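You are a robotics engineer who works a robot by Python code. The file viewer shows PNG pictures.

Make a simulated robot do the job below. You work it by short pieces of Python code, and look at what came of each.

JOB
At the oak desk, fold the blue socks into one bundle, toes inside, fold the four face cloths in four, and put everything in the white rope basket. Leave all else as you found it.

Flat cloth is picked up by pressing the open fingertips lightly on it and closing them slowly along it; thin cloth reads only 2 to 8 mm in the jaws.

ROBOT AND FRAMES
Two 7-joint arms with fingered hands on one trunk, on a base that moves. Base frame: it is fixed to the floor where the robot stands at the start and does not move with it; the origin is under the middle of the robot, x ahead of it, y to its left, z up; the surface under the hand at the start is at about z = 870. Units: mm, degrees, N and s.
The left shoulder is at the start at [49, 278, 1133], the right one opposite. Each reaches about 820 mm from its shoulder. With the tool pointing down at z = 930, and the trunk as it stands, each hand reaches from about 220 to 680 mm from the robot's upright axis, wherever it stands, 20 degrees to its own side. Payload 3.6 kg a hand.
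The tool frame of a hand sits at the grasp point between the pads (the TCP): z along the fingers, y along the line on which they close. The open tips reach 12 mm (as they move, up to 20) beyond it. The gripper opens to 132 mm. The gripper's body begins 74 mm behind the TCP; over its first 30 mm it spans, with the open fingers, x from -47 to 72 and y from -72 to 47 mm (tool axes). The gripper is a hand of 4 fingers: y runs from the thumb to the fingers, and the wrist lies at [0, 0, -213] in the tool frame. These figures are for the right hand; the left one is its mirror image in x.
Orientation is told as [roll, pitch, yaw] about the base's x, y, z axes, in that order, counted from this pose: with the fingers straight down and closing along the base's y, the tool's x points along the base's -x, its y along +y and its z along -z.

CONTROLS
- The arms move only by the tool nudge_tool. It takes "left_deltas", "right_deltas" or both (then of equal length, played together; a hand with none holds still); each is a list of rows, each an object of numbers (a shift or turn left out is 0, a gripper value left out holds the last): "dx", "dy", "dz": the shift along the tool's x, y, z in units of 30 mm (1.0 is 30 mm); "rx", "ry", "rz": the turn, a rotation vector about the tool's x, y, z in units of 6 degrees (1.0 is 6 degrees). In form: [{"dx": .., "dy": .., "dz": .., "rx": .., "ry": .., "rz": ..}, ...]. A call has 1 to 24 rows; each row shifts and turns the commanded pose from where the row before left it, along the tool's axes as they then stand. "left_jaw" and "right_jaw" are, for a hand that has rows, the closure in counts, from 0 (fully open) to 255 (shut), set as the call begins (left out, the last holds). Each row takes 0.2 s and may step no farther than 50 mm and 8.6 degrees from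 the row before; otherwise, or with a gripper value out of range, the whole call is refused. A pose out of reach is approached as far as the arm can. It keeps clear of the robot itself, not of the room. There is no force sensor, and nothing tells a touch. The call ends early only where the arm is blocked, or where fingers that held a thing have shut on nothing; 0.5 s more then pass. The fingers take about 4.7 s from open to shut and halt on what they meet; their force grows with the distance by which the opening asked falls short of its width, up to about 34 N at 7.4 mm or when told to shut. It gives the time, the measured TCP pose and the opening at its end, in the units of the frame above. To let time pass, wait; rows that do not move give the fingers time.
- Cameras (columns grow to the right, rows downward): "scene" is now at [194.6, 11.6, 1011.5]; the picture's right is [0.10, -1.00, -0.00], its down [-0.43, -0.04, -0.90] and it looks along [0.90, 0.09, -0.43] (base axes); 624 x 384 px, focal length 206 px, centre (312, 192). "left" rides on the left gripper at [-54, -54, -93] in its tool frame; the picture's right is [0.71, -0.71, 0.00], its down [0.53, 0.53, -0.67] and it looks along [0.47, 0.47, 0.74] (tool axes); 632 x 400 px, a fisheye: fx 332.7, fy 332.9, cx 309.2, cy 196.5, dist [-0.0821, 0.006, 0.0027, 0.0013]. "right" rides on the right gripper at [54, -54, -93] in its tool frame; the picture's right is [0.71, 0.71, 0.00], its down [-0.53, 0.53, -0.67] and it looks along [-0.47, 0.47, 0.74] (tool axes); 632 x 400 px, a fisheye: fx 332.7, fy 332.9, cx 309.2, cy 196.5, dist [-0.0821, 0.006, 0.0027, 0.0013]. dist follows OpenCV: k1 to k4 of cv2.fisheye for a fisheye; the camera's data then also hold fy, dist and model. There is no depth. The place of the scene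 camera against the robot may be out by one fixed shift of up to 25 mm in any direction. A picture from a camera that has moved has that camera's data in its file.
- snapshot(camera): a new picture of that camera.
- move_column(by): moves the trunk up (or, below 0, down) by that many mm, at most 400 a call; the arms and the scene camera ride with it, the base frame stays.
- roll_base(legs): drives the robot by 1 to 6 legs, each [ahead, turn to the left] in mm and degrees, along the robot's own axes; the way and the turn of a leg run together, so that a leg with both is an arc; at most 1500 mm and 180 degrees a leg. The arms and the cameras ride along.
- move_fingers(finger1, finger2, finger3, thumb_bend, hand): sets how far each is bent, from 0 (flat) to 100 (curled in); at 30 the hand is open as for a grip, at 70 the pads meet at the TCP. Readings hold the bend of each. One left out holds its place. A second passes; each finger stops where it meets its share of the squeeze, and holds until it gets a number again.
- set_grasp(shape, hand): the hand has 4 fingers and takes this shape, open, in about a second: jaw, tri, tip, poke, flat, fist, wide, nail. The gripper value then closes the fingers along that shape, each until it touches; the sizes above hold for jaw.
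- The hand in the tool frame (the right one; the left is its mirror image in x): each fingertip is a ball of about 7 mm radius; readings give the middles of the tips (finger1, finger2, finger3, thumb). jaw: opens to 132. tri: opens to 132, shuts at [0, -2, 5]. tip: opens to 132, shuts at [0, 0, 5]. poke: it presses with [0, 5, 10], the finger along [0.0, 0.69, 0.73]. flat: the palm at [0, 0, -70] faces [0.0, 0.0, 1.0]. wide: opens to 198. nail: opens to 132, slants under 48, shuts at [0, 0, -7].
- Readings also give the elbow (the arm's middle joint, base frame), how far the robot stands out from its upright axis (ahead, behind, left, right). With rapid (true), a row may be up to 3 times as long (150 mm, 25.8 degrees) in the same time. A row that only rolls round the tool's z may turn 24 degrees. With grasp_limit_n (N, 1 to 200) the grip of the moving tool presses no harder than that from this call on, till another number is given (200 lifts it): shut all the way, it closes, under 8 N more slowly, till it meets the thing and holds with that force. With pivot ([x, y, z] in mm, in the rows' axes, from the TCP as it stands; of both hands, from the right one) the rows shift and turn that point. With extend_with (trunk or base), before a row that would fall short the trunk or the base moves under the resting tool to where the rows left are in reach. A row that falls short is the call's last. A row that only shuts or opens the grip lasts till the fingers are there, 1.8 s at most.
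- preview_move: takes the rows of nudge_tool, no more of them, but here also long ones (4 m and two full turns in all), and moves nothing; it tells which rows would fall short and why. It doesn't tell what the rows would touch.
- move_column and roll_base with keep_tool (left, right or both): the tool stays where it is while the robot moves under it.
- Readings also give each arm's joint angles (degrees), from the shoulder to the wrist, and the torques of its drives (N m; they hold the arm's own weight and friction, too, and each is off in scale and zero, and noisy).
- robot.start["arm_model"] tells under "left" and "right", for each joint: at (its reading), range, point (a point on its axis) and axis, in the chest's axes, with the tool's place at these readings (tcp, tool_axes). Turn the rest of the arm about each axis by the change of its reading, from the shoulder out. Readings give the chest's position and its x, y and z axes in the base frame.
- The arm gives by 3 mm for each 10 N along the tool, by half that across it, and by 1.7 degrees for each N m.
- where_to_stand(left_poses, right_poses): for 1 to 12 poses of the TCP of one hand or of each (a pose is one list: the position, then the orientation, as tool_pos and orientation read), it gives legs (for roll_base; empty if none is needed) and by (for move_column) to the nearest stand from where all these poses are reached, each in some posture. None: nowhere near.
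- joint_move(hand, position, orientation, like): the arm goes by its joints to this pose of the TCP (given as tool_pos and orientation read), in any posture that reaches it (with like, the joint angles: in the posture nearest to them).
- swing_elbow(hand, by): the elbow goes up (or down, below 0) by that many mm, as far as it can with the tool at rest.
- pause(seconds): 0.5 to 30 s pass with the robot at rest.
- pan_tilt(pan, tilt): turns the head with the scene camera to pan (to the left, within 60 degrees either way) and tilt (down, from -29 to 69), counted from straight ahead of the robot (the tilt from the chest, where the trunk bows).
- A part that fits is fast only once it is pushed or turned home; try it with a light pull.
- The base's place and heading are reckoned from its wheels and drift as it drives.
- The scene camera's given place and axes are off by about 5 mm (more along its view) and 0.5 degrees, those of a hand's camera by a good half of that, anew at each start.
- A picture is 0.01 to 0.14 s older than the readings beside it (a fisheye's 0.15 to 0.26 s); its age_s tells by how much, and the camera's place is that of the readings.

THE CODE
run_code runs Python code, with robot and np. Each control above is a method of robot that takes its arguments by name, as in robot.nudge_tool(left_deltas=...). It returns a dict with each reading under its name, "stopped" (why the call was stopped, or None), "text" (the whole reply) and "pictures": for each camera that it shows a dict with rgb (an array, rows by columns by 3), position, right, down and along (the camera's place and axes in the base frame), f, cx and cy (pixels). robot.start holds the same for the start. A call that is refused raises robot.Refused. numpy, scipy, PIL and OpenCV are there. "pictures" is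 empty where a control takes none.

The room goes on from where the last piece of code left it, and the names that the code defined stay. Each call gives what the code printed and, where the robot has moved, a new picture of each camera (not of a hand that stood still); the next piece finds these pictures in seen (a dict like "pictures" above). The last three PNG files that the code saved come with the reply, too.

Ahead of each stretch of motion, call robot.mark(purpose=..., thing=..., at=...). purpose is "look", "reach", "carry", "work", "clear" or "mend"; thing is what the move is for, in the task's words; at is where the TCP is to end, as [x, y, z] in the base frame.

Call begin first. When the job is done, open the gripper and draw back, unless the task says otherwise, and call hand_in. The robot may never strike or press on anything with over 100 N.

Request:
begin()

```text
The code runs in /workdir/runs/start0.
time: 0.0
left_tool_pos: [358.6, 222.3, 1020.9]
left_orientation: [0.4, 0.1, 0.1]
left_opening: 131.8
left_shape: jaw
left_bend: [30.0, 30.0, 30.0, 30.0]
left_fingertips: [[-72.8, 0.2, 5.0], [0.0, 73.5, 5.5], [72.5, 0.1, 5.1], [0.5, -73.8, 4.7]]
left_joint angles: [78.8, 64.3, -49.5, 124.7, -76.0, 103.8, -10.7]
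left_joint torques: [10.5, 4.07, 4.96, -1.42, -0.17, 0.0, 0.01]
left_elbow: [278.0, 489.1, 1161.9]
right_tool_pos: [350.2, -55.2, 1027.9]
right_orientation: [-0.2, 0.5, -0.3]
right_opening: 131.8
right_shape: jaw
right_bend: [30.0, 30.0, 30.0, 30.0]
right_fingertips: [[72.6, -0.3, 4.5], [-0.6, 71.6, 5.5], [-71.9, 0.3, 5.2], [-0.9, -73.7, 4.9]]
right_joint angles: [97.9, 37.8, -64.4, 111.1, 104.7, -96.5, 5.6]
right_joint torques: [11.66, 2.92, 5.14, -1.43, -0.06, -0.08, 0.04]
right_elbow: [349.1, -340.9, 1204.2]
trunk travel left (down, up): [-395.0, 281.0]
robot x, y, heading: [-0.7, -1.7, -0.1]
stands out: [440.0, 260.0, 560.0, 400.0]
chest position: [9.5, -0.1, 1117.6]
chest axes: [[0.9992, 0.0, -0.0411], [0.0, 1.0, 0.0], [0.0411, 0.0, 0.9992]]
head pan, tilt: [5.6, 25.3]
at 0 s; pictures: scene, right, left
```

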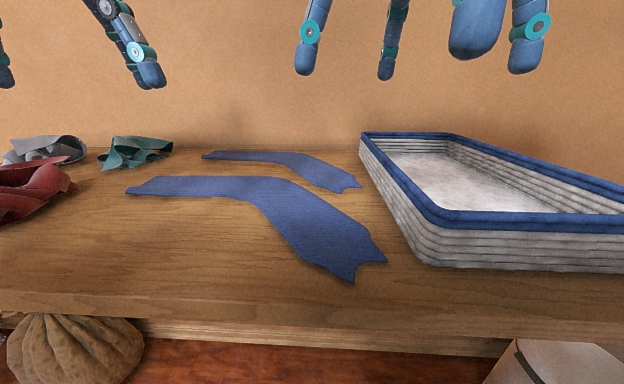

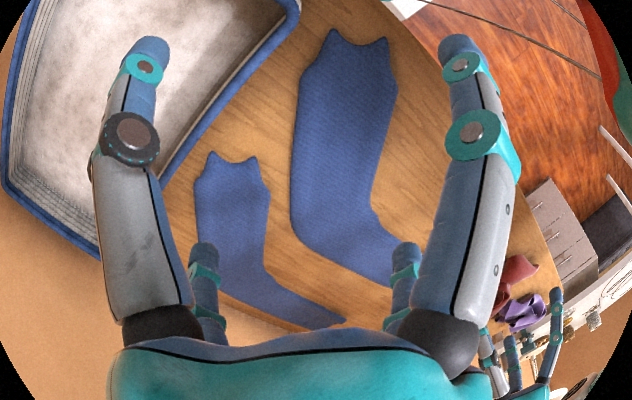

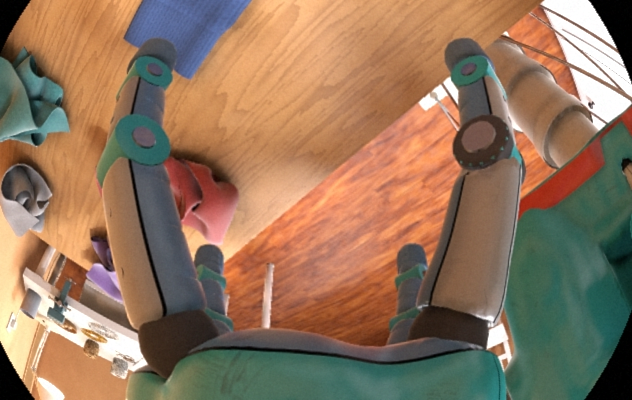

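```python
import time, os
s=robot.start
print(s.keys())
for k,v in s['pictures'].items():
    print(k,{a:(b if a!='rgb' else b.shape) for a,b in v.items()})
print(s['arm_model'])
print([m for m in dir(robot) if not m.startswith('_')])
print(os.listdir('.'))
```

```text
dict_keys(['stopped', 'text', 'time', 'left_tool_pos', 'left_orientation', 'left_opening', 'left_shape', 'left_bend', 'left_fingertips', 'left_joint angles', 'left_joint torques', 'left_elbow', 'right_tool_pos', 'right_orientation', 'right_opening', 'right_shape', 'right_bend', 'right_fingertips', 'right_joint angles', 'right_joint torques', 'right_elbow', 'trunk travel left (down, up)', 'robot x, y, heading', 'stands out', 'chest position', 'chest axes', 'head pan, tilt', 'pictures', 'arm_model'])
scene {'position': array([ 194.6,   11.6, 1011.5]), 'right': array([ 9.810e-02, -9.952e-01, -1.000e-04]), 'down': array([-0.426 , -0.0419, -0.9037]), 'along': array([ 0.8994,  0.0887, -0.4281]), 'f': 205.9, 'cx': 312.0, 'cy': 192.0, 'age_s': 0.02, 'rgb': (384, 624, 3)}
right {'position': array([ 296.7, -108.4, 1120.3]), 'right': array([-0.7029,  0.7113,  0.0043]), 'down': array([0.5356, 0.5253, 0.6611]), 'along': array([ 0.468 ,  0.4671, -0.7502]), 'f': 332.7, 'cx': 309.2, 'cy': 196.5, 'fy': 332.9, 'dist': array([-0.0821,  0.006 ,  0.0027,  0.0013]), 'model': 'fisheye', 'age_s': 0.245, 'rgb': (400, 632, 3)}
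left {'position': array([ 413.8,  166.6, 1112.5]), 'right': array([-0.7064, -0.7078, -0.0038]), 'down': array([-0.5249,  0.5202,  0.6737]), 'along': array([-0.4749,  0.478 , -0.739 ]), 'f': 332.7, 'cx': 309.2, 'cy': 196.5, 'fy': 332.9, 'dist': array([-0.0821,  0.006 ,  0.0027,  0.0013]), 'model': 'fisheye', 'age_s': 0.197, 'rgb': (400, 632, 3)}
{'left': {'at': [78.83, 64.26, -49.51, 124.75, -75.95, 103.78, -10.66], 'range': [[-66.0, 170.0], [-23.0, 147.0], [-147.0, 147.0], [2.0, 144.0], [-164.0, 164.0], [-115.0, 115.0], [-172.0, 172.0]], 'point': [[18.9, 214.6, 1.5], [38.6, 277.8, 17.0], [101.2, 346.9, 25.5], [266.7, 489.2, 55.6], [309.6, 408.0, 85.6], [343.1, 220.8, 132.3], [345.4, 221.2, 77.4]], 'axis': [[0.0003, -0.9553, -0.2955], [0.1929, -0.2899, 0.9374], [-0.6681, -0.7385, -0.0909], [0.3199, -0.1748, -0.9312], [-0.1712, 0.956, -0.2383], [0.9816, 0.1862, 0.0417], [-0.041, -0.0075, 0.9991]], 'slides': [False, False, False, False, False, False, False], 'tcp': [351.9, 222.4, -80.4], 'tool_axes': [[-0.9992, -0.0013, -0.041], [-0.0016, 1.0, 0.0074], [0.041, 0.0075, -0.9991]]}, 'right': {'at': [97.92, 37.8, -64.44, 111.06, 104.75, -96.46, 5.61], 'range': [[-66.0, 170.0], [-23.0, 147.0], [-147.0, 147.0], [2.0, 144.0], [-164.0, 164.0], [-115.0, 115.0], [-172.0, 172.0]], 'point': [[18.9, -214.6, 1.5], [38.8, -275.9, 23.3], [125.6, -303.8, 44.7], [335.4, -341.3, 100.3], [354.6, -248.3, 118.4], [335.9, -54.5, 139.0], [337.8, -54.7, 84.0]], 'axis': [[-0.0003, -0.9553, 0.2955], [0.1386, -0.2927, -0.9461], [0.9269, -0.2982, 0.2281], [-0.2756, -0.1279, 0.9527], [-0.0952, 0.9899, 0.1054], [0.9952, 0.0922, 0.033], [0.0335, -0.0041, -0.9994]], 'slides': [False, False, False, False, False, False, False], 'tcp': [343.1, -55.3, -73.8], 'tool_axes': [[-0.9994, 0.0056, -0.0336], [0.0058,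 1.0, -0.0039], [0.0335, -0.0041, -0.9994]]}}
['Refused', 'start']
['now.json', '.link', '.new', '.mark', '.shown', 'printed.txt', 'pics']
at 0 s; pictures: none, as the robot has not moved
```

```python
helper = r'''
import numpy as np, cv2
from PIL import Image, ImageDraw
from scipy.spatial.transform import Rotation as Rot
def ray(p,u,v):
    if p.get('model')=='fisheye':
        K=np.array([[p['f'],0,p['cx']],[0,p['fy'],p['cy']],[0,0,1.]])
        x=(u-p['cx'])/p['f']; y=(v-p['cy'])/p['fy']
        rd=np.hypot(x,y); th=rd; k=p['dist']
        for _ in range(20):
            f=th*(1+k[0]*th**2+k[1]*th**4+k[2]*th**6+k[3]*th**8)-rd
            df=1+3*k[0]*th**2+5*k[1]*th**4+7*k[2]*th**6+9*k[3]*th**8
            th-=f/df
        if rd<1e-9: d=np.array([0,0,1.])
        else: d=np.array([np.sin(th)*x/rd,np.sin(th)*y/rd,np.cos(th)])
    else:
        d=np.array([(u-p['cx'])/p['f'],(v-p['cy'])/p['f'],1.])
    w=d[0]*np.array(p['right'])+d[1]*np.array(p['down'])+d[2]*np.array(p['along'])
    return w/np.linalg.norm(w)
def onz(p,u,v,z):
    d=ray(p,u,v); o=np.array(p['position']); return o+d*(z-o[2])/d[2]
def proj(p,P):
    P=np.asarray(P,float); q=P-np.array(p['position'])
    x=q@np.array(p['right']); y=q@np.array(p['down']); z=q@np.array(p['along'])
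    if p.get('model')=='fisheye':
        r=np.hypot(x,y); th=np.arctan2(r,z); k=p['dist']
        rd=th*(1+k[0]*th**2+k[1]*th**4+k[2]*th**6+k[3]*th**8)
        r=np.maximum(r,1e-9)
        return np.stack([p['cx']+p['f']*rd*x/r,p['cy']+p['fy']*rd*y/r],-1)
    z=np.where(z>1e-3,z,np.nan)
    return np.stack([p['cx']+p['f']*x/z,p['cy']+p['f']*y/z],-1)
def tri(obs):
    A=np.zeros((3,3)); b=np.zeros(3); L=[]
    for p,u,v in obs:
        d=ray(p,u,v); o=np.array(p['position']); M=np.eye(3)-np.outer(d,d); A+=M; b+=M@o; L.append((M,o))
    X=np.linalg.solve(A,b)
    return X,[round(float(np.linalg.norm(M@(X-o))),1) for M,o in L]
def ortho(p,xr,yr,z,s=1.5,name=None,grid=50,marks=()):
    # top view: up is +x, left is +y
    xs=np.arange(xr[1],xr[0],-1/s); ys=np.arange(yr[1],yr[0],-1/s)
    X,Y=np.meshgrid(xs,ys,indexing='ij')
    uv=proj(p,np.stack([X,Y,np.full_like(X,z)],-1))
    uv=np.nan_to_num(uv,nan=-10).astype(np.float32)
    im=cv2.remap(np.ascontiguousarray(p['rgb']),uv[...,0],uv[...,1],cv2.INTER_CUBIC)
    if grid:
        ov=im.copy()
        for x in range(int(np.ceil(xr[0]/grid)*grid),int(xr[1])+1,grid):
            r=int((xr[1]-x)*s); cv2.line(ov,(0,r),(im.shape[1],r),(255,255,255),1)
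        for y in range(int(np.ceil(yr[0]/grid)*grid),int(yr[1])+1,grid):
            c=int((yr[1]-y)*s); cv2.line(ov,(c,0),(c,im.shape[0]),(255,255,255),1)
        im=cv2.addWeighted(ov,0.3,im,0.7,0)
        for x in range(int(np.ceil(xr[0]/grid)*grid),int(xr[1])+1,grid):
            r=int((xr[1]-x)*s); cv2.putText(im,str(x),(2,r-2),0,0.4,(255,255,0),1)
        for y in range(int(np.ceil(yr[0]/grid)*grid),int(yr[1])+1,grid):
            c=int((yr[1]-y)*s); cv2.putText(im,str(y),(c+2,12),0,0.4,(0,255,255),1)
    for m in marks:
        cv2.circle(im,(int((yr[1]-m[1])*s),int((xr[1]-m[0])*s)),3,(255,0,0),-1)
    if name: Image.fromarray(im).save(name)
    return im
def big(p,name,k=2,box=None,grid=0):
    im=p['rgb'] if isinstance(p,dict) else p
    x0=y0=0
    if box: x0,y0=box[0],box[1]; im=im[box[1]:box[3],box[0]:box[2]]
    im=cv2.resize(np.ascontiguousarray(im),None,fx=k,fy=k,interpolation=cv2.INTER_CUBIC)
    if grid:
        for u in range((x0//grid+1)*grid,x0+im.shape[1]//k,grid):
            c=int((u-x0+.5)*k); cv2.line(im,(c,0),(c,8),(255,255,0),1); cv2.putText(im,str(u),(c+2,18),0,0.4,(255,255,0),1)
            for v in range((y0//grid+1)*grid,y0+im.shape[0]//k,grid):
                cv2.circle(im,(c,int((v-y0+.5)*k)),1,(255,255,0),-1)
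        for v in range((y0//grid+1)*grid,y0+im.shape[0]//k,grid):
            r=int((v-y0+.5)*k); cv2.line(im,(0,r),(8,r),(255,255,0),1); cv2.putText(im,str(v),(10,r+4),0,0.4,(255,255,0),1)
    if name: Image.fromarray(im).save(name)
    return im
R0=np.diag([-1.,1.,-1.])
def o2R(o): return Rot.from_euler('xyz',o,degrees=True).as_matrix()@R0
def R2o(R): return Rot.from_matrix(R@R0.T).as_euler('xyz',degrees=True)
'''
open('helper.py','w').write(helper)
exec(helper)
np.set_printoptions(precision=1,suppress=True,linewidth=160)
S0=robot.start['pictures']
big(S0['scene'],'a.png',2,grid=50)
big(S0['right'],'b.png',2,grid=50)
big(S0['left'],'c.png',2,grid=50)
```

```text
at 0 s; pictures: a.png, b.png, c.png
```

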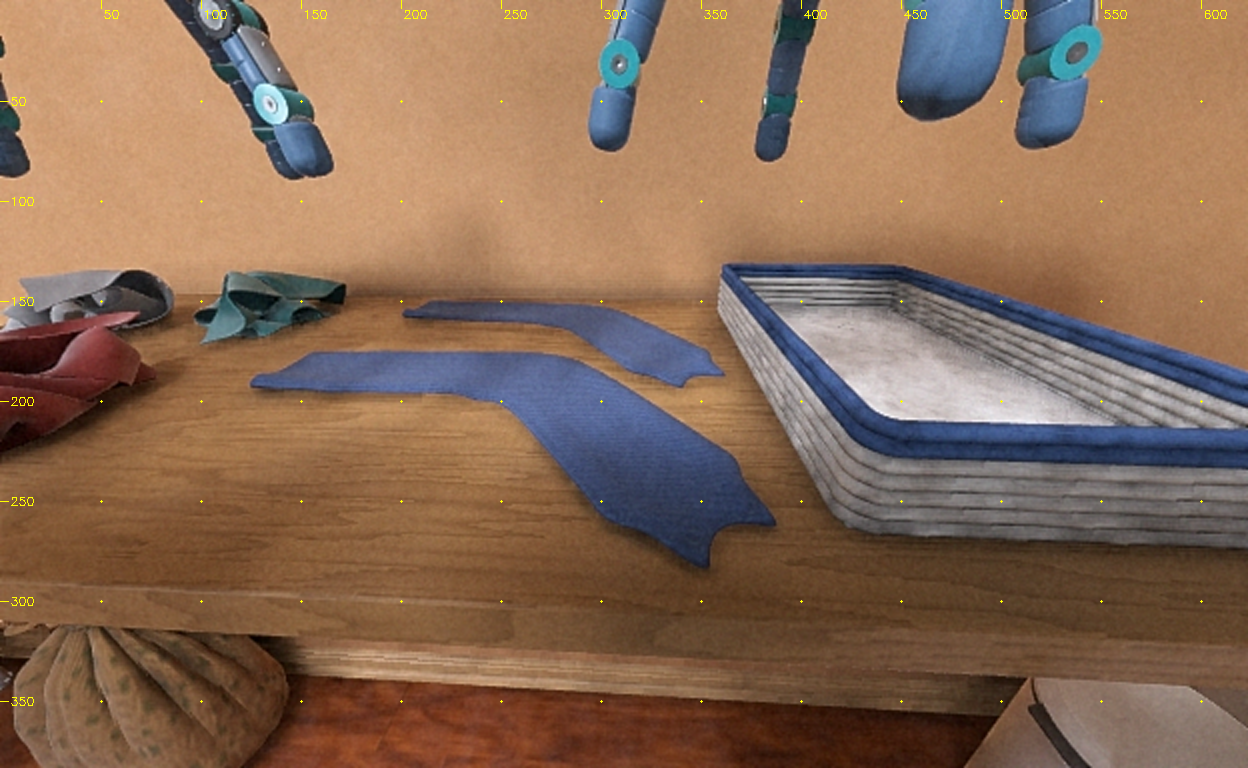

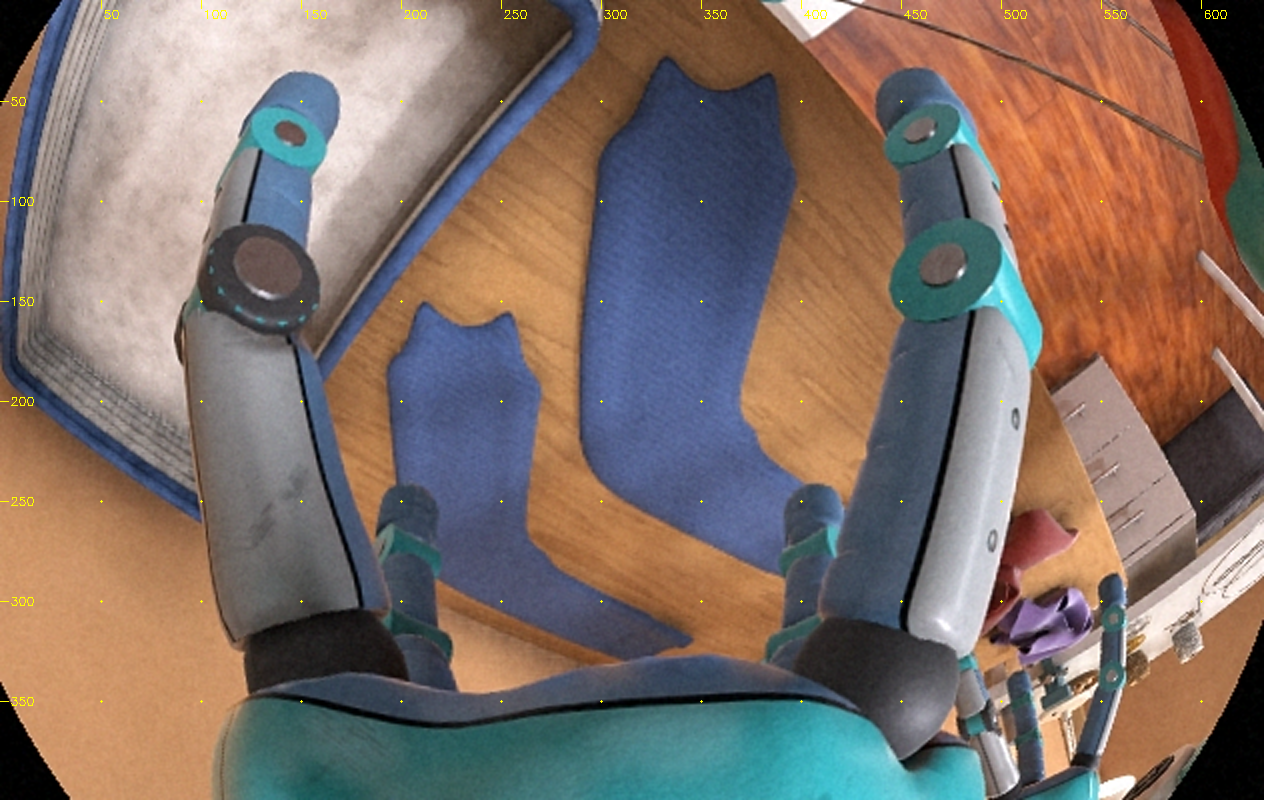

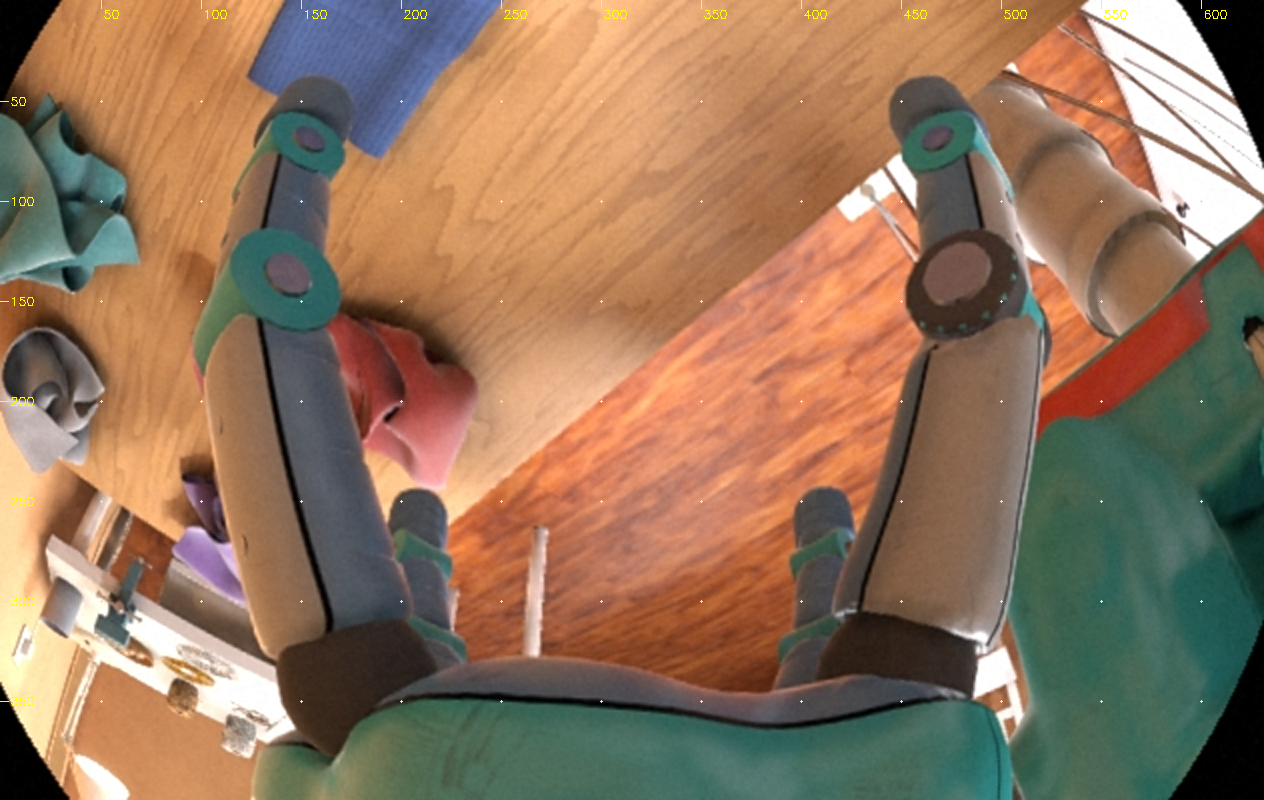

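```python
for k,n in zip(['scene','right','left'],'abc'):
    ortho(S0[k],(200,900),(-500,900),870,0.9,n+'.png',grid=100)
print(tri([(S0['scene'],354,284),(S0['right'],386,36)]))
print(tri([(S0['scene'],387,261),(S0['right'],333,28)]))
print(tri([(S0['scene'],341,193),(S0['right'],254,155)]))
print(tri([(S0['scene'],362,187),(S0['right'],212,150)]))
print(tri([(S0['scene'],125,191),(S0['left'],190,78)]))
print(tri([(S0['scene'],156,175),(S0['left'],123,38)]))
```

```text
(array([299.8, -18.8, 881.8]), [12.1, 12.1])
(array([325.9, -49.3, 881.6]), [13.0, 13.0])
(array([452.4, -14.7, 881.4]), [13.4, 13.4])
(array([474.8, -46.7, 882.1]), [13.9, 13.9])
(array([418.4, 286. , 894.8]), [0.6, 0.6])
(array([484.7, 295.5, 892.4]), [1.1, 1.1])
at 0 s; pictures: a.png, b.png, c.png
```

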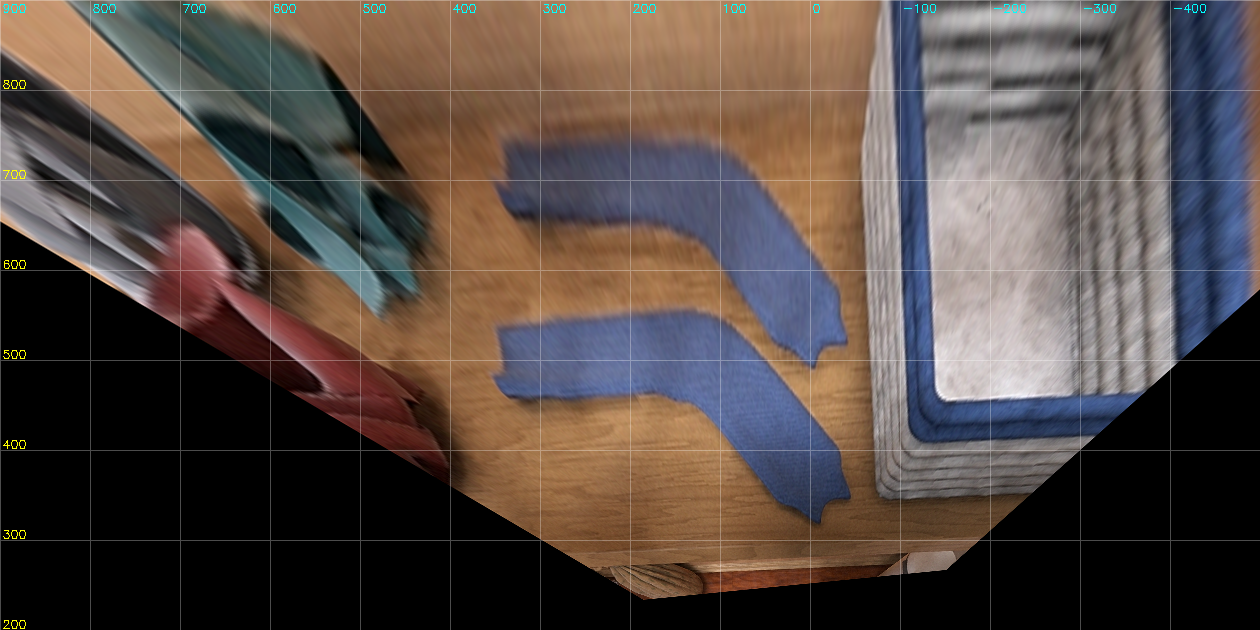

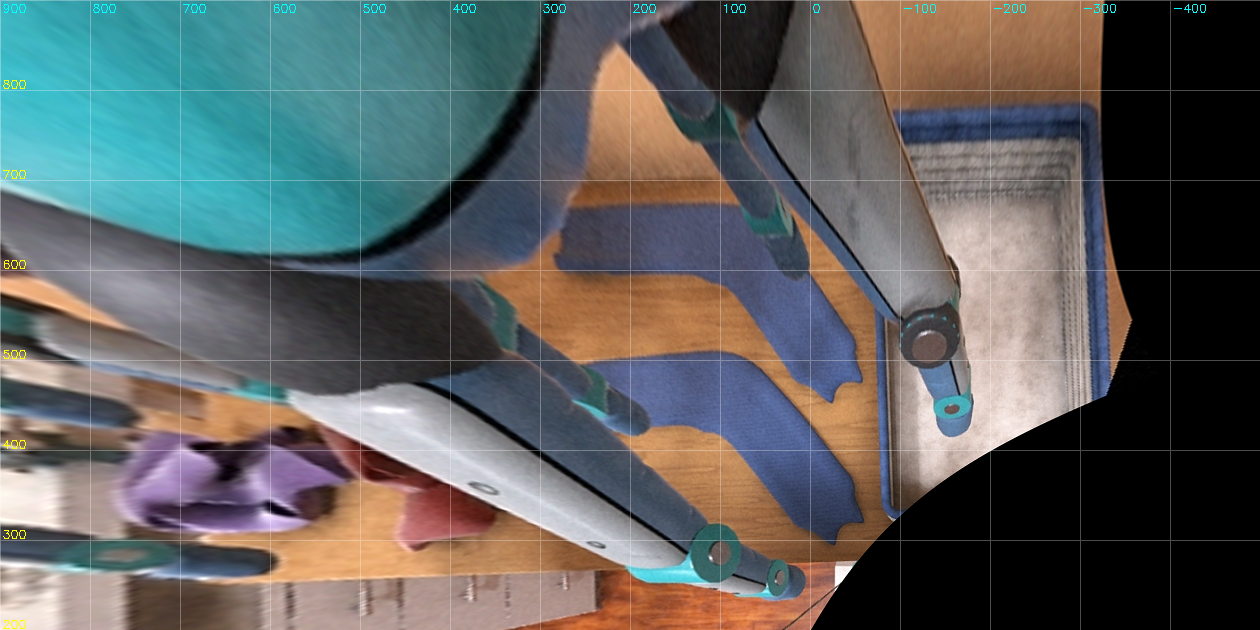

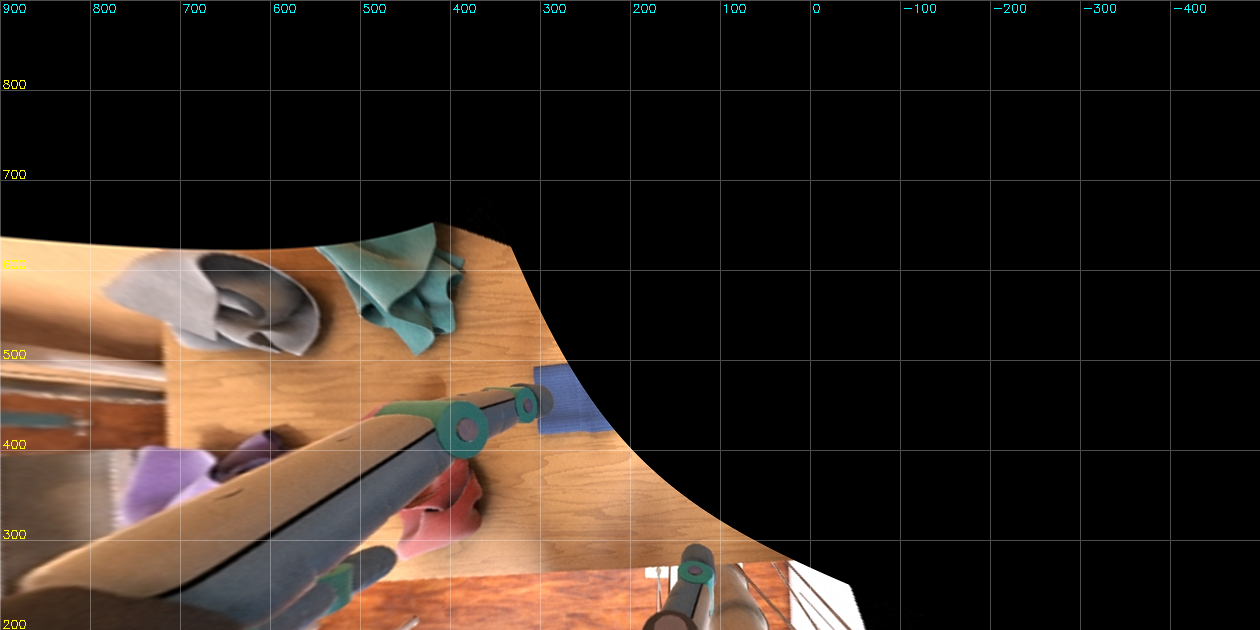

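```python
def tips(r,h):
    R=o2R(r[h+'_orientation']); return np.array(r[h+'_tool_pos'])+np.array(r[h+'_fingertips'])@R.T
print(tips(s,'left')); print(tips(s,'right'))
print(proj(S0['scene'],tips(s,'left'))); print(proj(S0['scene'],tips(s,'right')))
print(proj(S0['left'],tips(s,'left'))); print(proj(S0['right'],tips(s,'right')))
big(S0['scene'],'a.png',4,box=(270,0,580,110),grid=20)
big(S0['scene'],'b.png',4,box=(0,0,300,220),grid=20)
big(S0['scene'],'c.png',4,box=(180,120,480,300),grid=20)
```

```text
[[ 431.4  222.7 1015.8]
 [ 358.5  295.8 1015.9]
 [ 286.1  222.3 1015.9]
 [ 358.2  148.5 1015.7]]
[[ 277.6  -55.1 1024. ]
 [ 351.1   16.4 1022.1]
 [ 422.1  -55.3 1022.1]
 [ 350.7 -128.9 1023.2]]
[[ 144.7   90.3]
 [  -9.8   88.6]
 [-105.1   84.3]
 [ 154.8   88.4]]
[[554.4  49.4]
 [328.   76.7]
 [406.3  82.1]
 [572.   72.7]]
[[151.2  58.3]
 [206.6 258.1]
 [410.7 258. ]
 [469.5  57.4]]
[[466.9  54.2]
 [409.5 256.3]
 [207.5 256.8]
 [146.8  55.3]]
at 0 s; pictures: a.png, b.png, c.png
```

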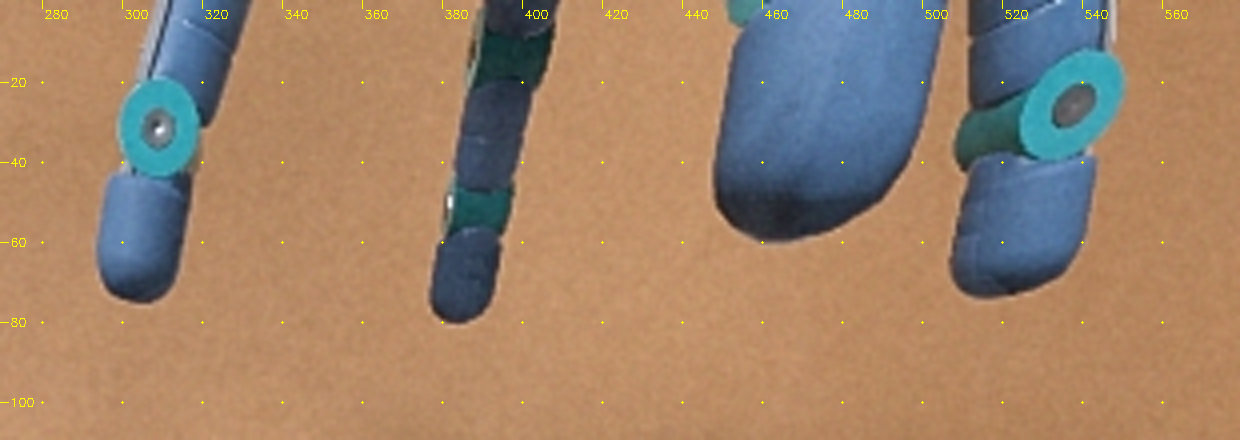

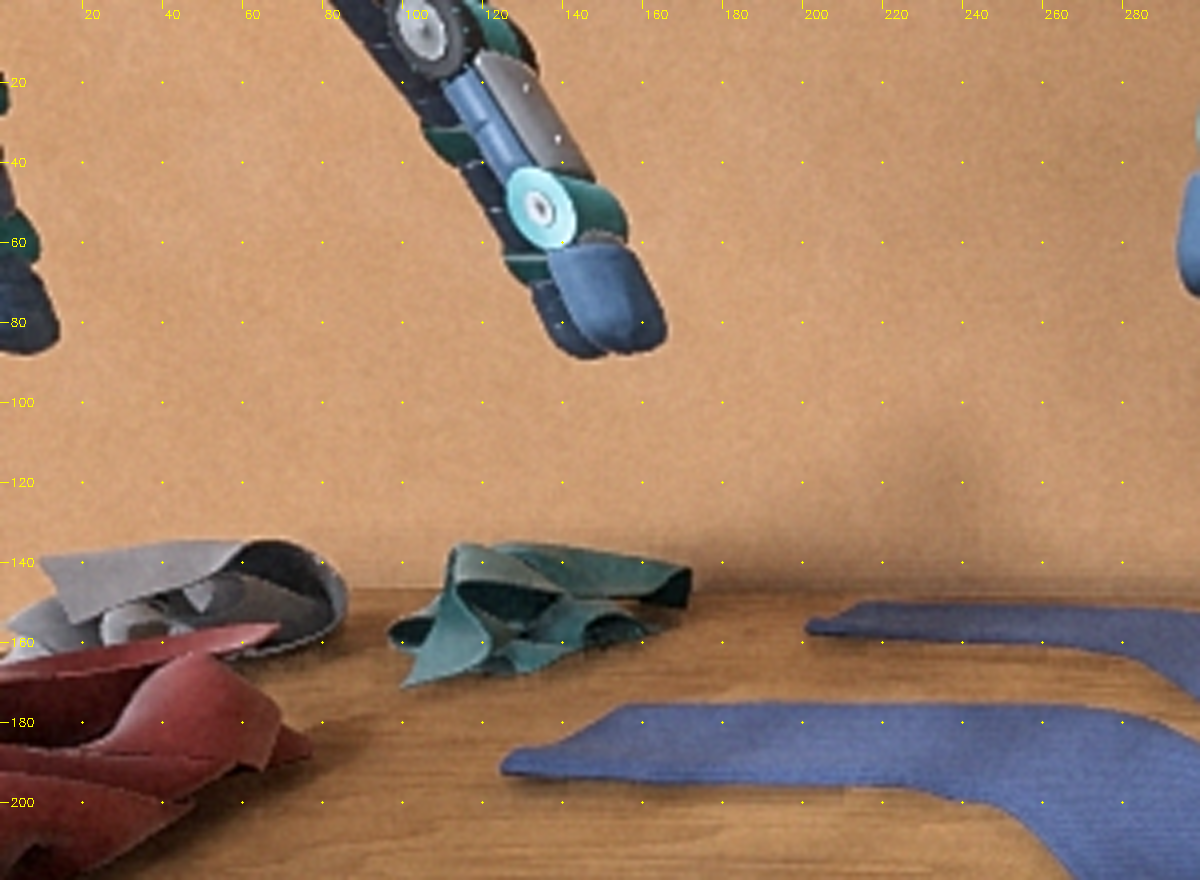

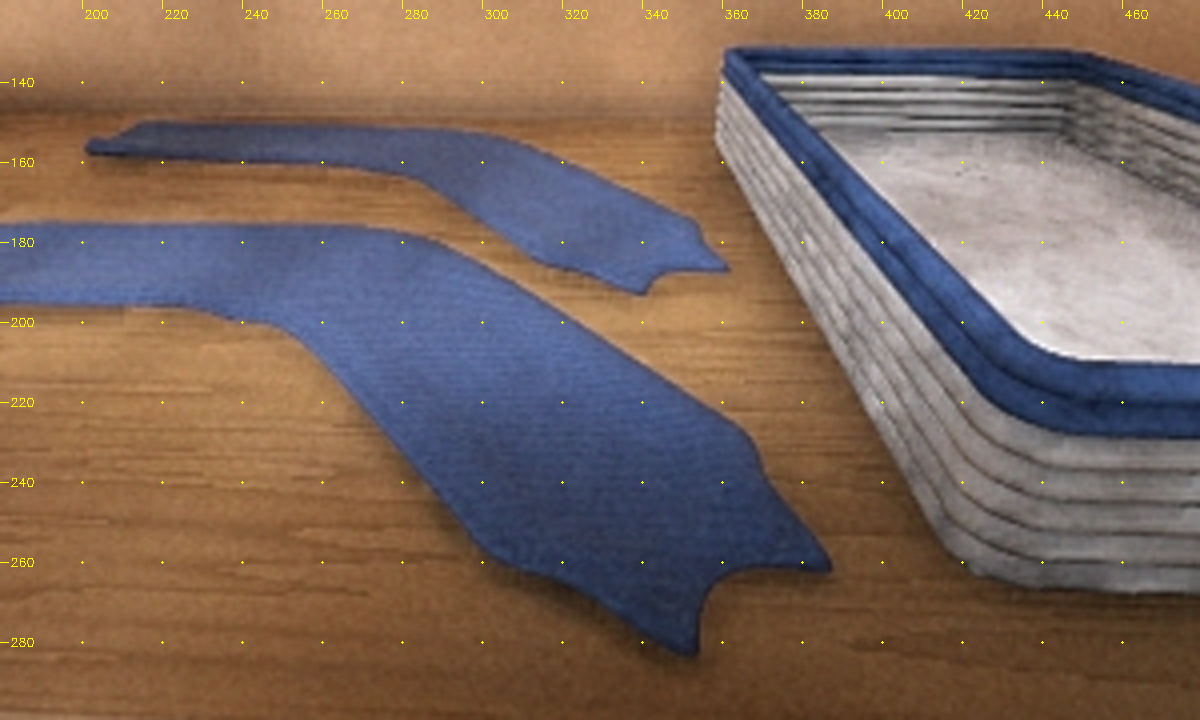

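```python
from scipy.optimize import least_squares
def adj(p,d,rv=(0,0,0)):
    q=dict(p); q['position']=np.array(p['position'])+d
    M=np.stack([p['right'],p['down'],p['along']],1)@Rot.from_rotvec(np.radians(rv)).as_matrix()
    q['right'],q['down'],q['along']=M.T
    return q
TL,TR=tips(s,'left'),tips(s,'right')
known=[(TR[0],(468,40)),(TR[1],(304,65.5)),(TR[2],(384.5,73)),(TR[3],(521,62.5)),(TL[3],(155,78)),(TL[0],(145,82)),(TL[1],(4,79))]
pairs=[((353,283),'right',(386,36)),((387,262),'right',(333,28)),((340,193),'right',(254,155)),((362,187),'right',(212,150)),((124.5,192),'left',(190,78)),((155,175.5),'left',(123,38)),((201,157),'right',(346,319))]
def res(x):
    q=adj(S0['scene'],x[:3],x[3:6]); r=[]
    for P,uv in known: r+=list((proj(q,P)-uv)/np.array([3,3]))
    for uv,c,uv2 in pairs:
        P=onz(S0[c],*uv2,x[6]); r+=list((proj(q,P)-uv)/2)
    r+=list(x[3:6]/0.5)
    return np.array(r)
f=least_squares(res,[0,0,0,0,0,0,872.],loss='soft_l1'); print(f.x, f.fun)
```

```text
[-20.8 -16.   -6.1  -0.6   0.1  -0.1 867.6] [-0.1 -0.3  1.2  0.4  0.3  0.3 -0.2  0.2 -0.6 -0.1 -0.4 -0.1 -0.4 -0.4 -0.5 -0.6 -0.4 -0.6  1.4  0.4  0.7  0.7 -0.7  1.1  1.1  0.1  2.2  0.8 -1.2  0.1 -0.3]
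at 0 s; pictures: none, as the robot has not moved
```

```python
SOFF=f.x[:3].copy(); SROT=f.x[3:6].copy()
def fix(p): return adj(p,SOFF,SROT)
def snap(c):
    r=robot.snapshot(camera=c); p=r['pictures'][c]
    return fix(p) if c=='scene' else p
robot.mark(purpose='look',thing='the socks and face cloths on the desk',at=[358,222,1200])
r=robot.move_column(by=180); print(r['text'])
r=robot.pan_tilt(pan=25,tilt=42); print(r['text'])
P1=snap('scene')
print({k:v for k,v in P1.items() if k!='rgb'})
big(P1,'a.png',2,grid=50)
ortho(P1,(200,750),(-400,800),870,1.1,'b.png',grid=100)
```

```text
time: 2.8
left_tool_pos: [358.9, 222.0, 1200.5]
left_orientation: [0.5, 0.2, 0.1]
left_opening: 131.8
left_shape: jaw
left_bend: [30.0, 30.0, 30.0, 30.0]
left_fingertips: [[-72.8, 0.2, 5.0], [0.0, 73.5, 5.5], [72.5, 0.1, 5.1], [0.5, -73.8, 4.7]]
left_joint angles: [72.8, 60.1, -44.9, 122.8, -78.7, 108.1, -11.0]
left_joint torques: [11.36, 4.29, 5.18, -1.54, -0.06, 0.07, 0.02]
left_elbow: [277.9, 481.9, 1321.9]
right_tool_pos: [350.3, -55.3, 1207.1]
right_orientation: [-0.3, 0.6, -0.3]
right_opening: 131.8
right_shape: jaw
right_bend: [30.0, 30.0, 30.0, 30.0]
right_fingertips: [[72.6, -0.3, 4.5], [-0.6, 71.6, 5.5], [-71.9, 0.3, 5.2], [-0.9, -73.7, 4.9]]
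right_joint angles: [88.8, 33.2, -56.7, 109.3, 99.5, -104.5, 5.6]
right_joint torques: [12.57, 3.61, 5.45, -1.21, 0.04, -0.16, 0.02]
right_elbow: [348.0, -333.9, 1346.9]
trunk travel left (down, up): [-575.0, 101.0]
robot x, y, heading: [-0.7, -1.7, -0.1]
stands out: [440.0, 260.0, 550.0, 390.0]
chest position: [1.9, 0.0, 1299.3]
chest axes: [[1.0, 0.0, -0.0036], [0.0, 1.0, -0.0001], [0.0036, 0.0001, 1.0]]
head pan, tilt: [5.6, 25.3]
time: 4.1
left_tool_pos: [358.4, 222.5, 1200.8]
left_orientation: [0.5, 0.1, 0.1]
left_opening: 131.8
left_shape: jaw
left_bend: [30.0, 30.0, 30.0, 30.0]
left_fingertips: [[-72.8, 0.2, 5.0], [0.0, 73.5, 5.5], [72.5, 0.1, 5.1], [0.5, -73.8, 4.7]]
left_joint angles: [72.8, 60.2, -44.9, 122.9, -78.6, 108.1, -11.1]
left_joint torques: [10.36, 4.59, 5.08, -0.96, -0.21, -0.11, -0.02]
left_elbow: [277.1, 483.0, 1323.1]
right_tool_pos: [350.1, -55.5, 1208.1]
right_orientation: [-0.3, 0.5, -0.3]
right_opening: 131.8
right_shape: jaw
right_bend: [30.0, 30.0, 30.0, 30.0]
right_fingertips: [[72.6, -0.3, 4.5], [-0.6, 71.6, 5.5], [-71.9, 0.3, 5.2], [-0.9, -73.7, 4.9]]
right_joint angles: [88.9, 33.3, -56.7, 109.3, 99.5, -104.5, 5.6]
right_joint torques: [12.02, 3.51, 5.44, -0.88, -0.05, -0.06, 0.06]
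right_elbow: [346.8, -334.0, 1346.9]
trunk travel left (down, up): [-575.0, 101.0]
robot x, y, heading: [-0.7, -1.7, -0.1]
stands out: [440.0, 260.0, 550.0, 390.0]
chest position: [1.6, -0.1, 1299.4]
chest axes: [[1.0, 0.0, -0.0033], [0.0, 1.0, 0.0], [0.0033, 0.0, 1.0]]
head pan, tilt: [25.0, 41.9]
{'position': array([ 150.4,   28.3, 1157.5]), 'right': array([ 0.4, -0.9,  0. ]), 'down': array([-0.6, -0.3, -0.7]), 'along': array([ 0.7,  0.3, -0.7]), 'f': 205.9, 'cx': 312.0, 'cy': 192.0, 'age_s': 0.023}
at 4 s; pictures: scene, right, left, a.png, b.png
```

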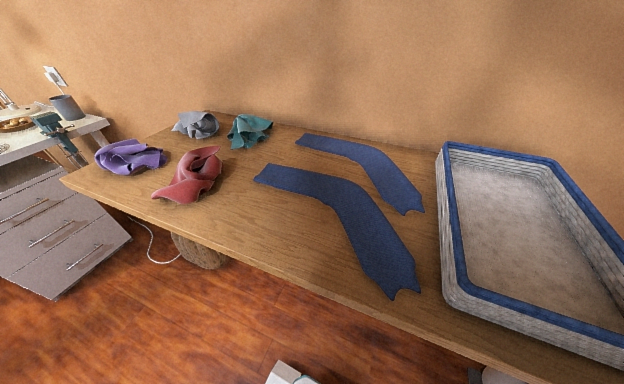

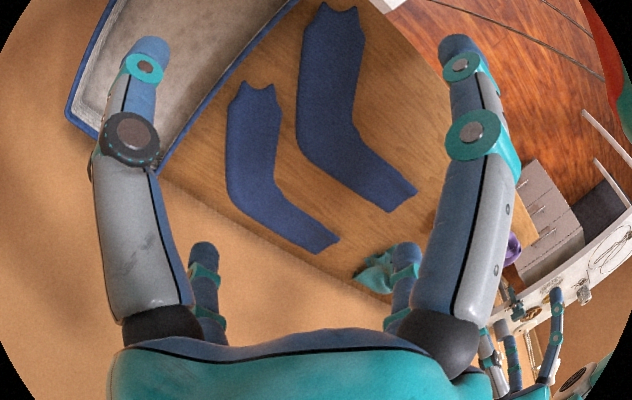

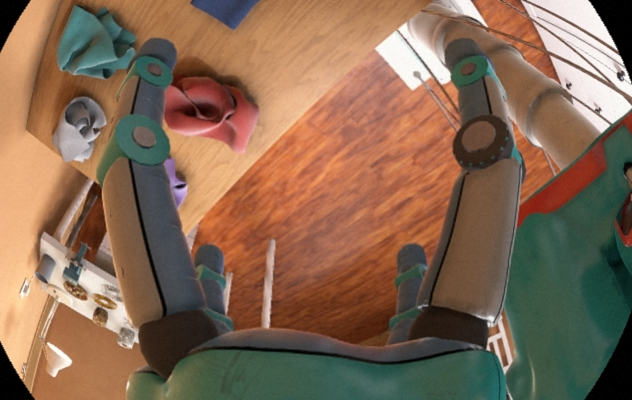

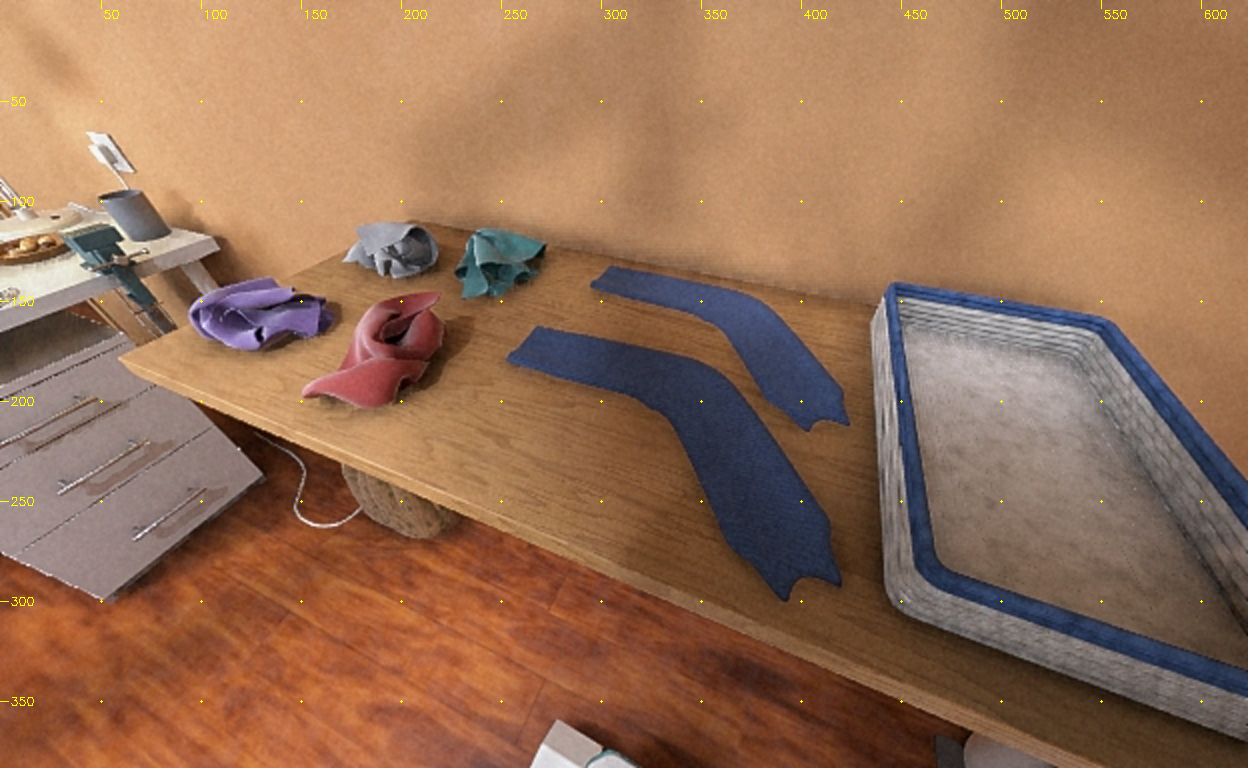

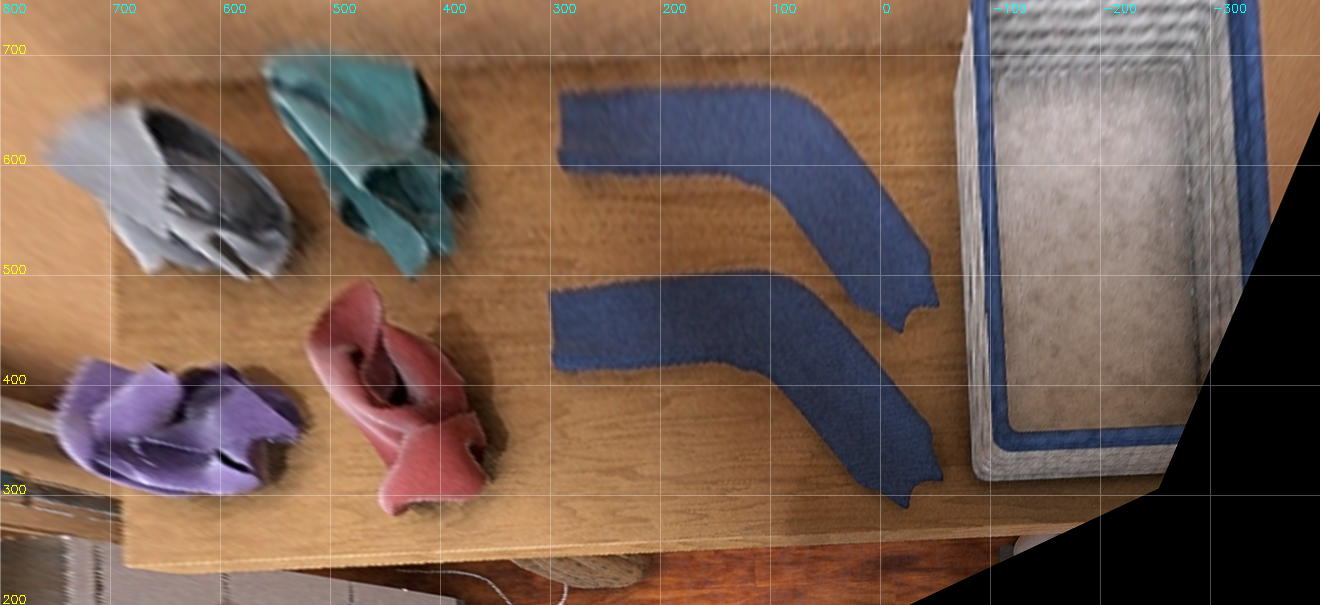

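```python
H1={k:seen[k] for k in ['left','right']}
a=ortho(P1,(250,720),(-100,350),870,1.4,None,grid=50)
b=ortho(H1['right'],(250,720),(-100,350),870,1.4,None,grid=50)
Image.fromarray(np.hstack([a,b])).save('a.png')
big(H1['right'],'b.png',4,box=(200,0,440,270),grid=20)
big(H1['left'],'c.png',4,box=(20,0,300,230),grid=20)
```

```text
at 4 s; pictures: a.png, b.png, c.png
```

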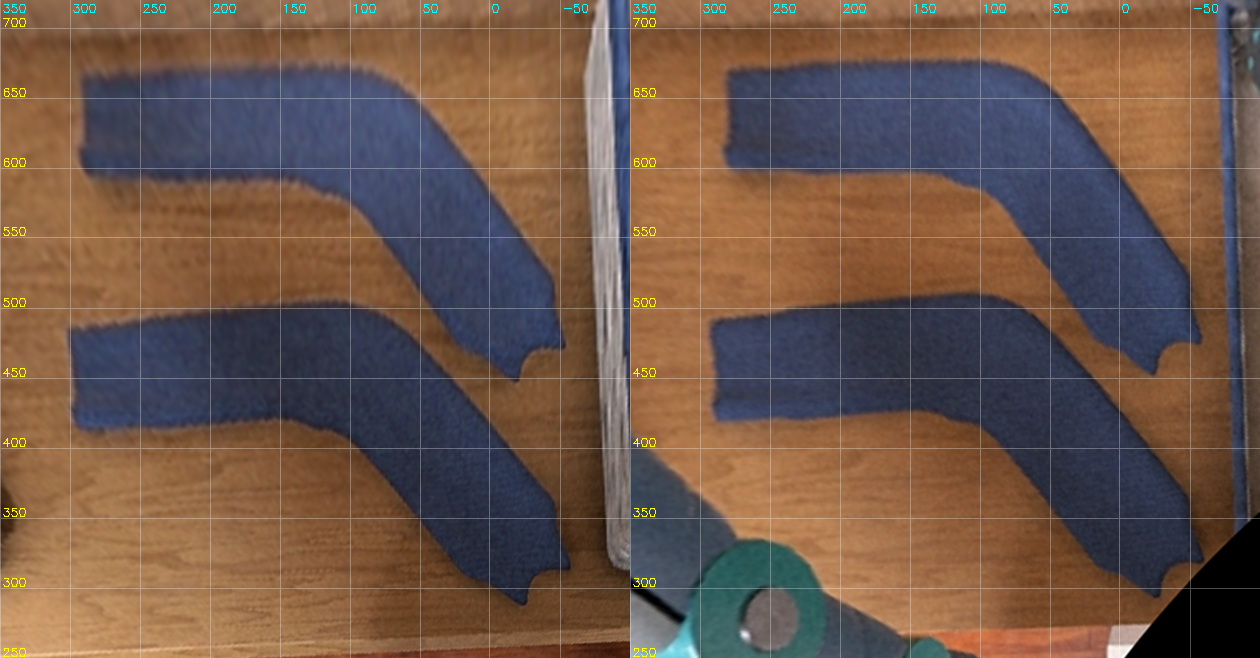

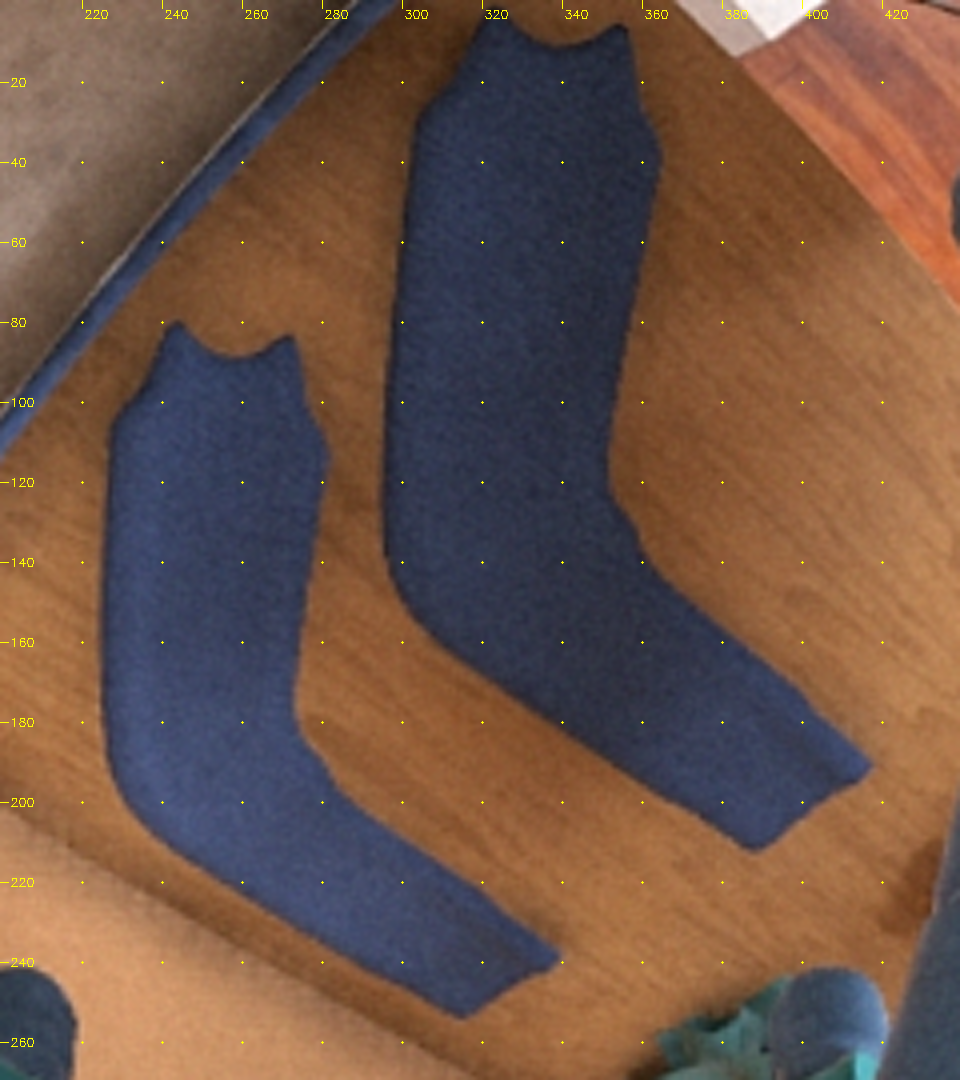

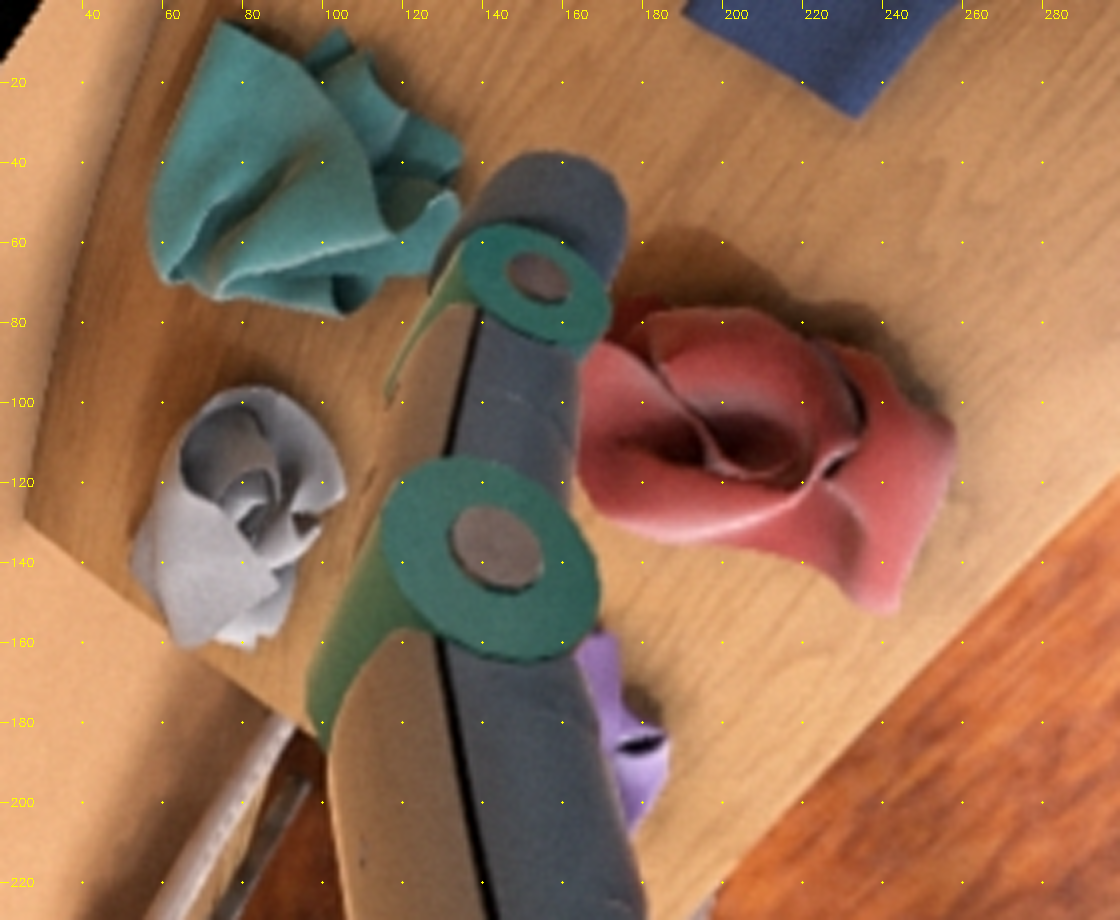

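```python
ims=[ortho(p,(-600,900),(-700,1100),0,0.35,None,grid=200) for p in [P1,H1['left'],H1['right'],S0['left']]]
Image.fromarray(np.vstack([np.hstack(ims[:2]),np.hstack(ims[2:])])).save('a.png')
big(H1['left'],'b.png',2,grid=50)
r=robot.where_to_stand(left_poses=[[620,255,880,0,0,-90],[560,600,900,0,0,0],[300,270,880,0,0,0]],right_poses=[[560,20,880,0,0,0],[450,250,900,0,0,0],[580,-200,900,0,0,0],[300,20,880,0,0,0]]); print(r['text'])
```

```text
legs: [[0.0, 45.0], [212.1, 0.0], [0.0, -45.0]]
by: 0.0
at 4 s; pictures: scene, a.png, b.png
```

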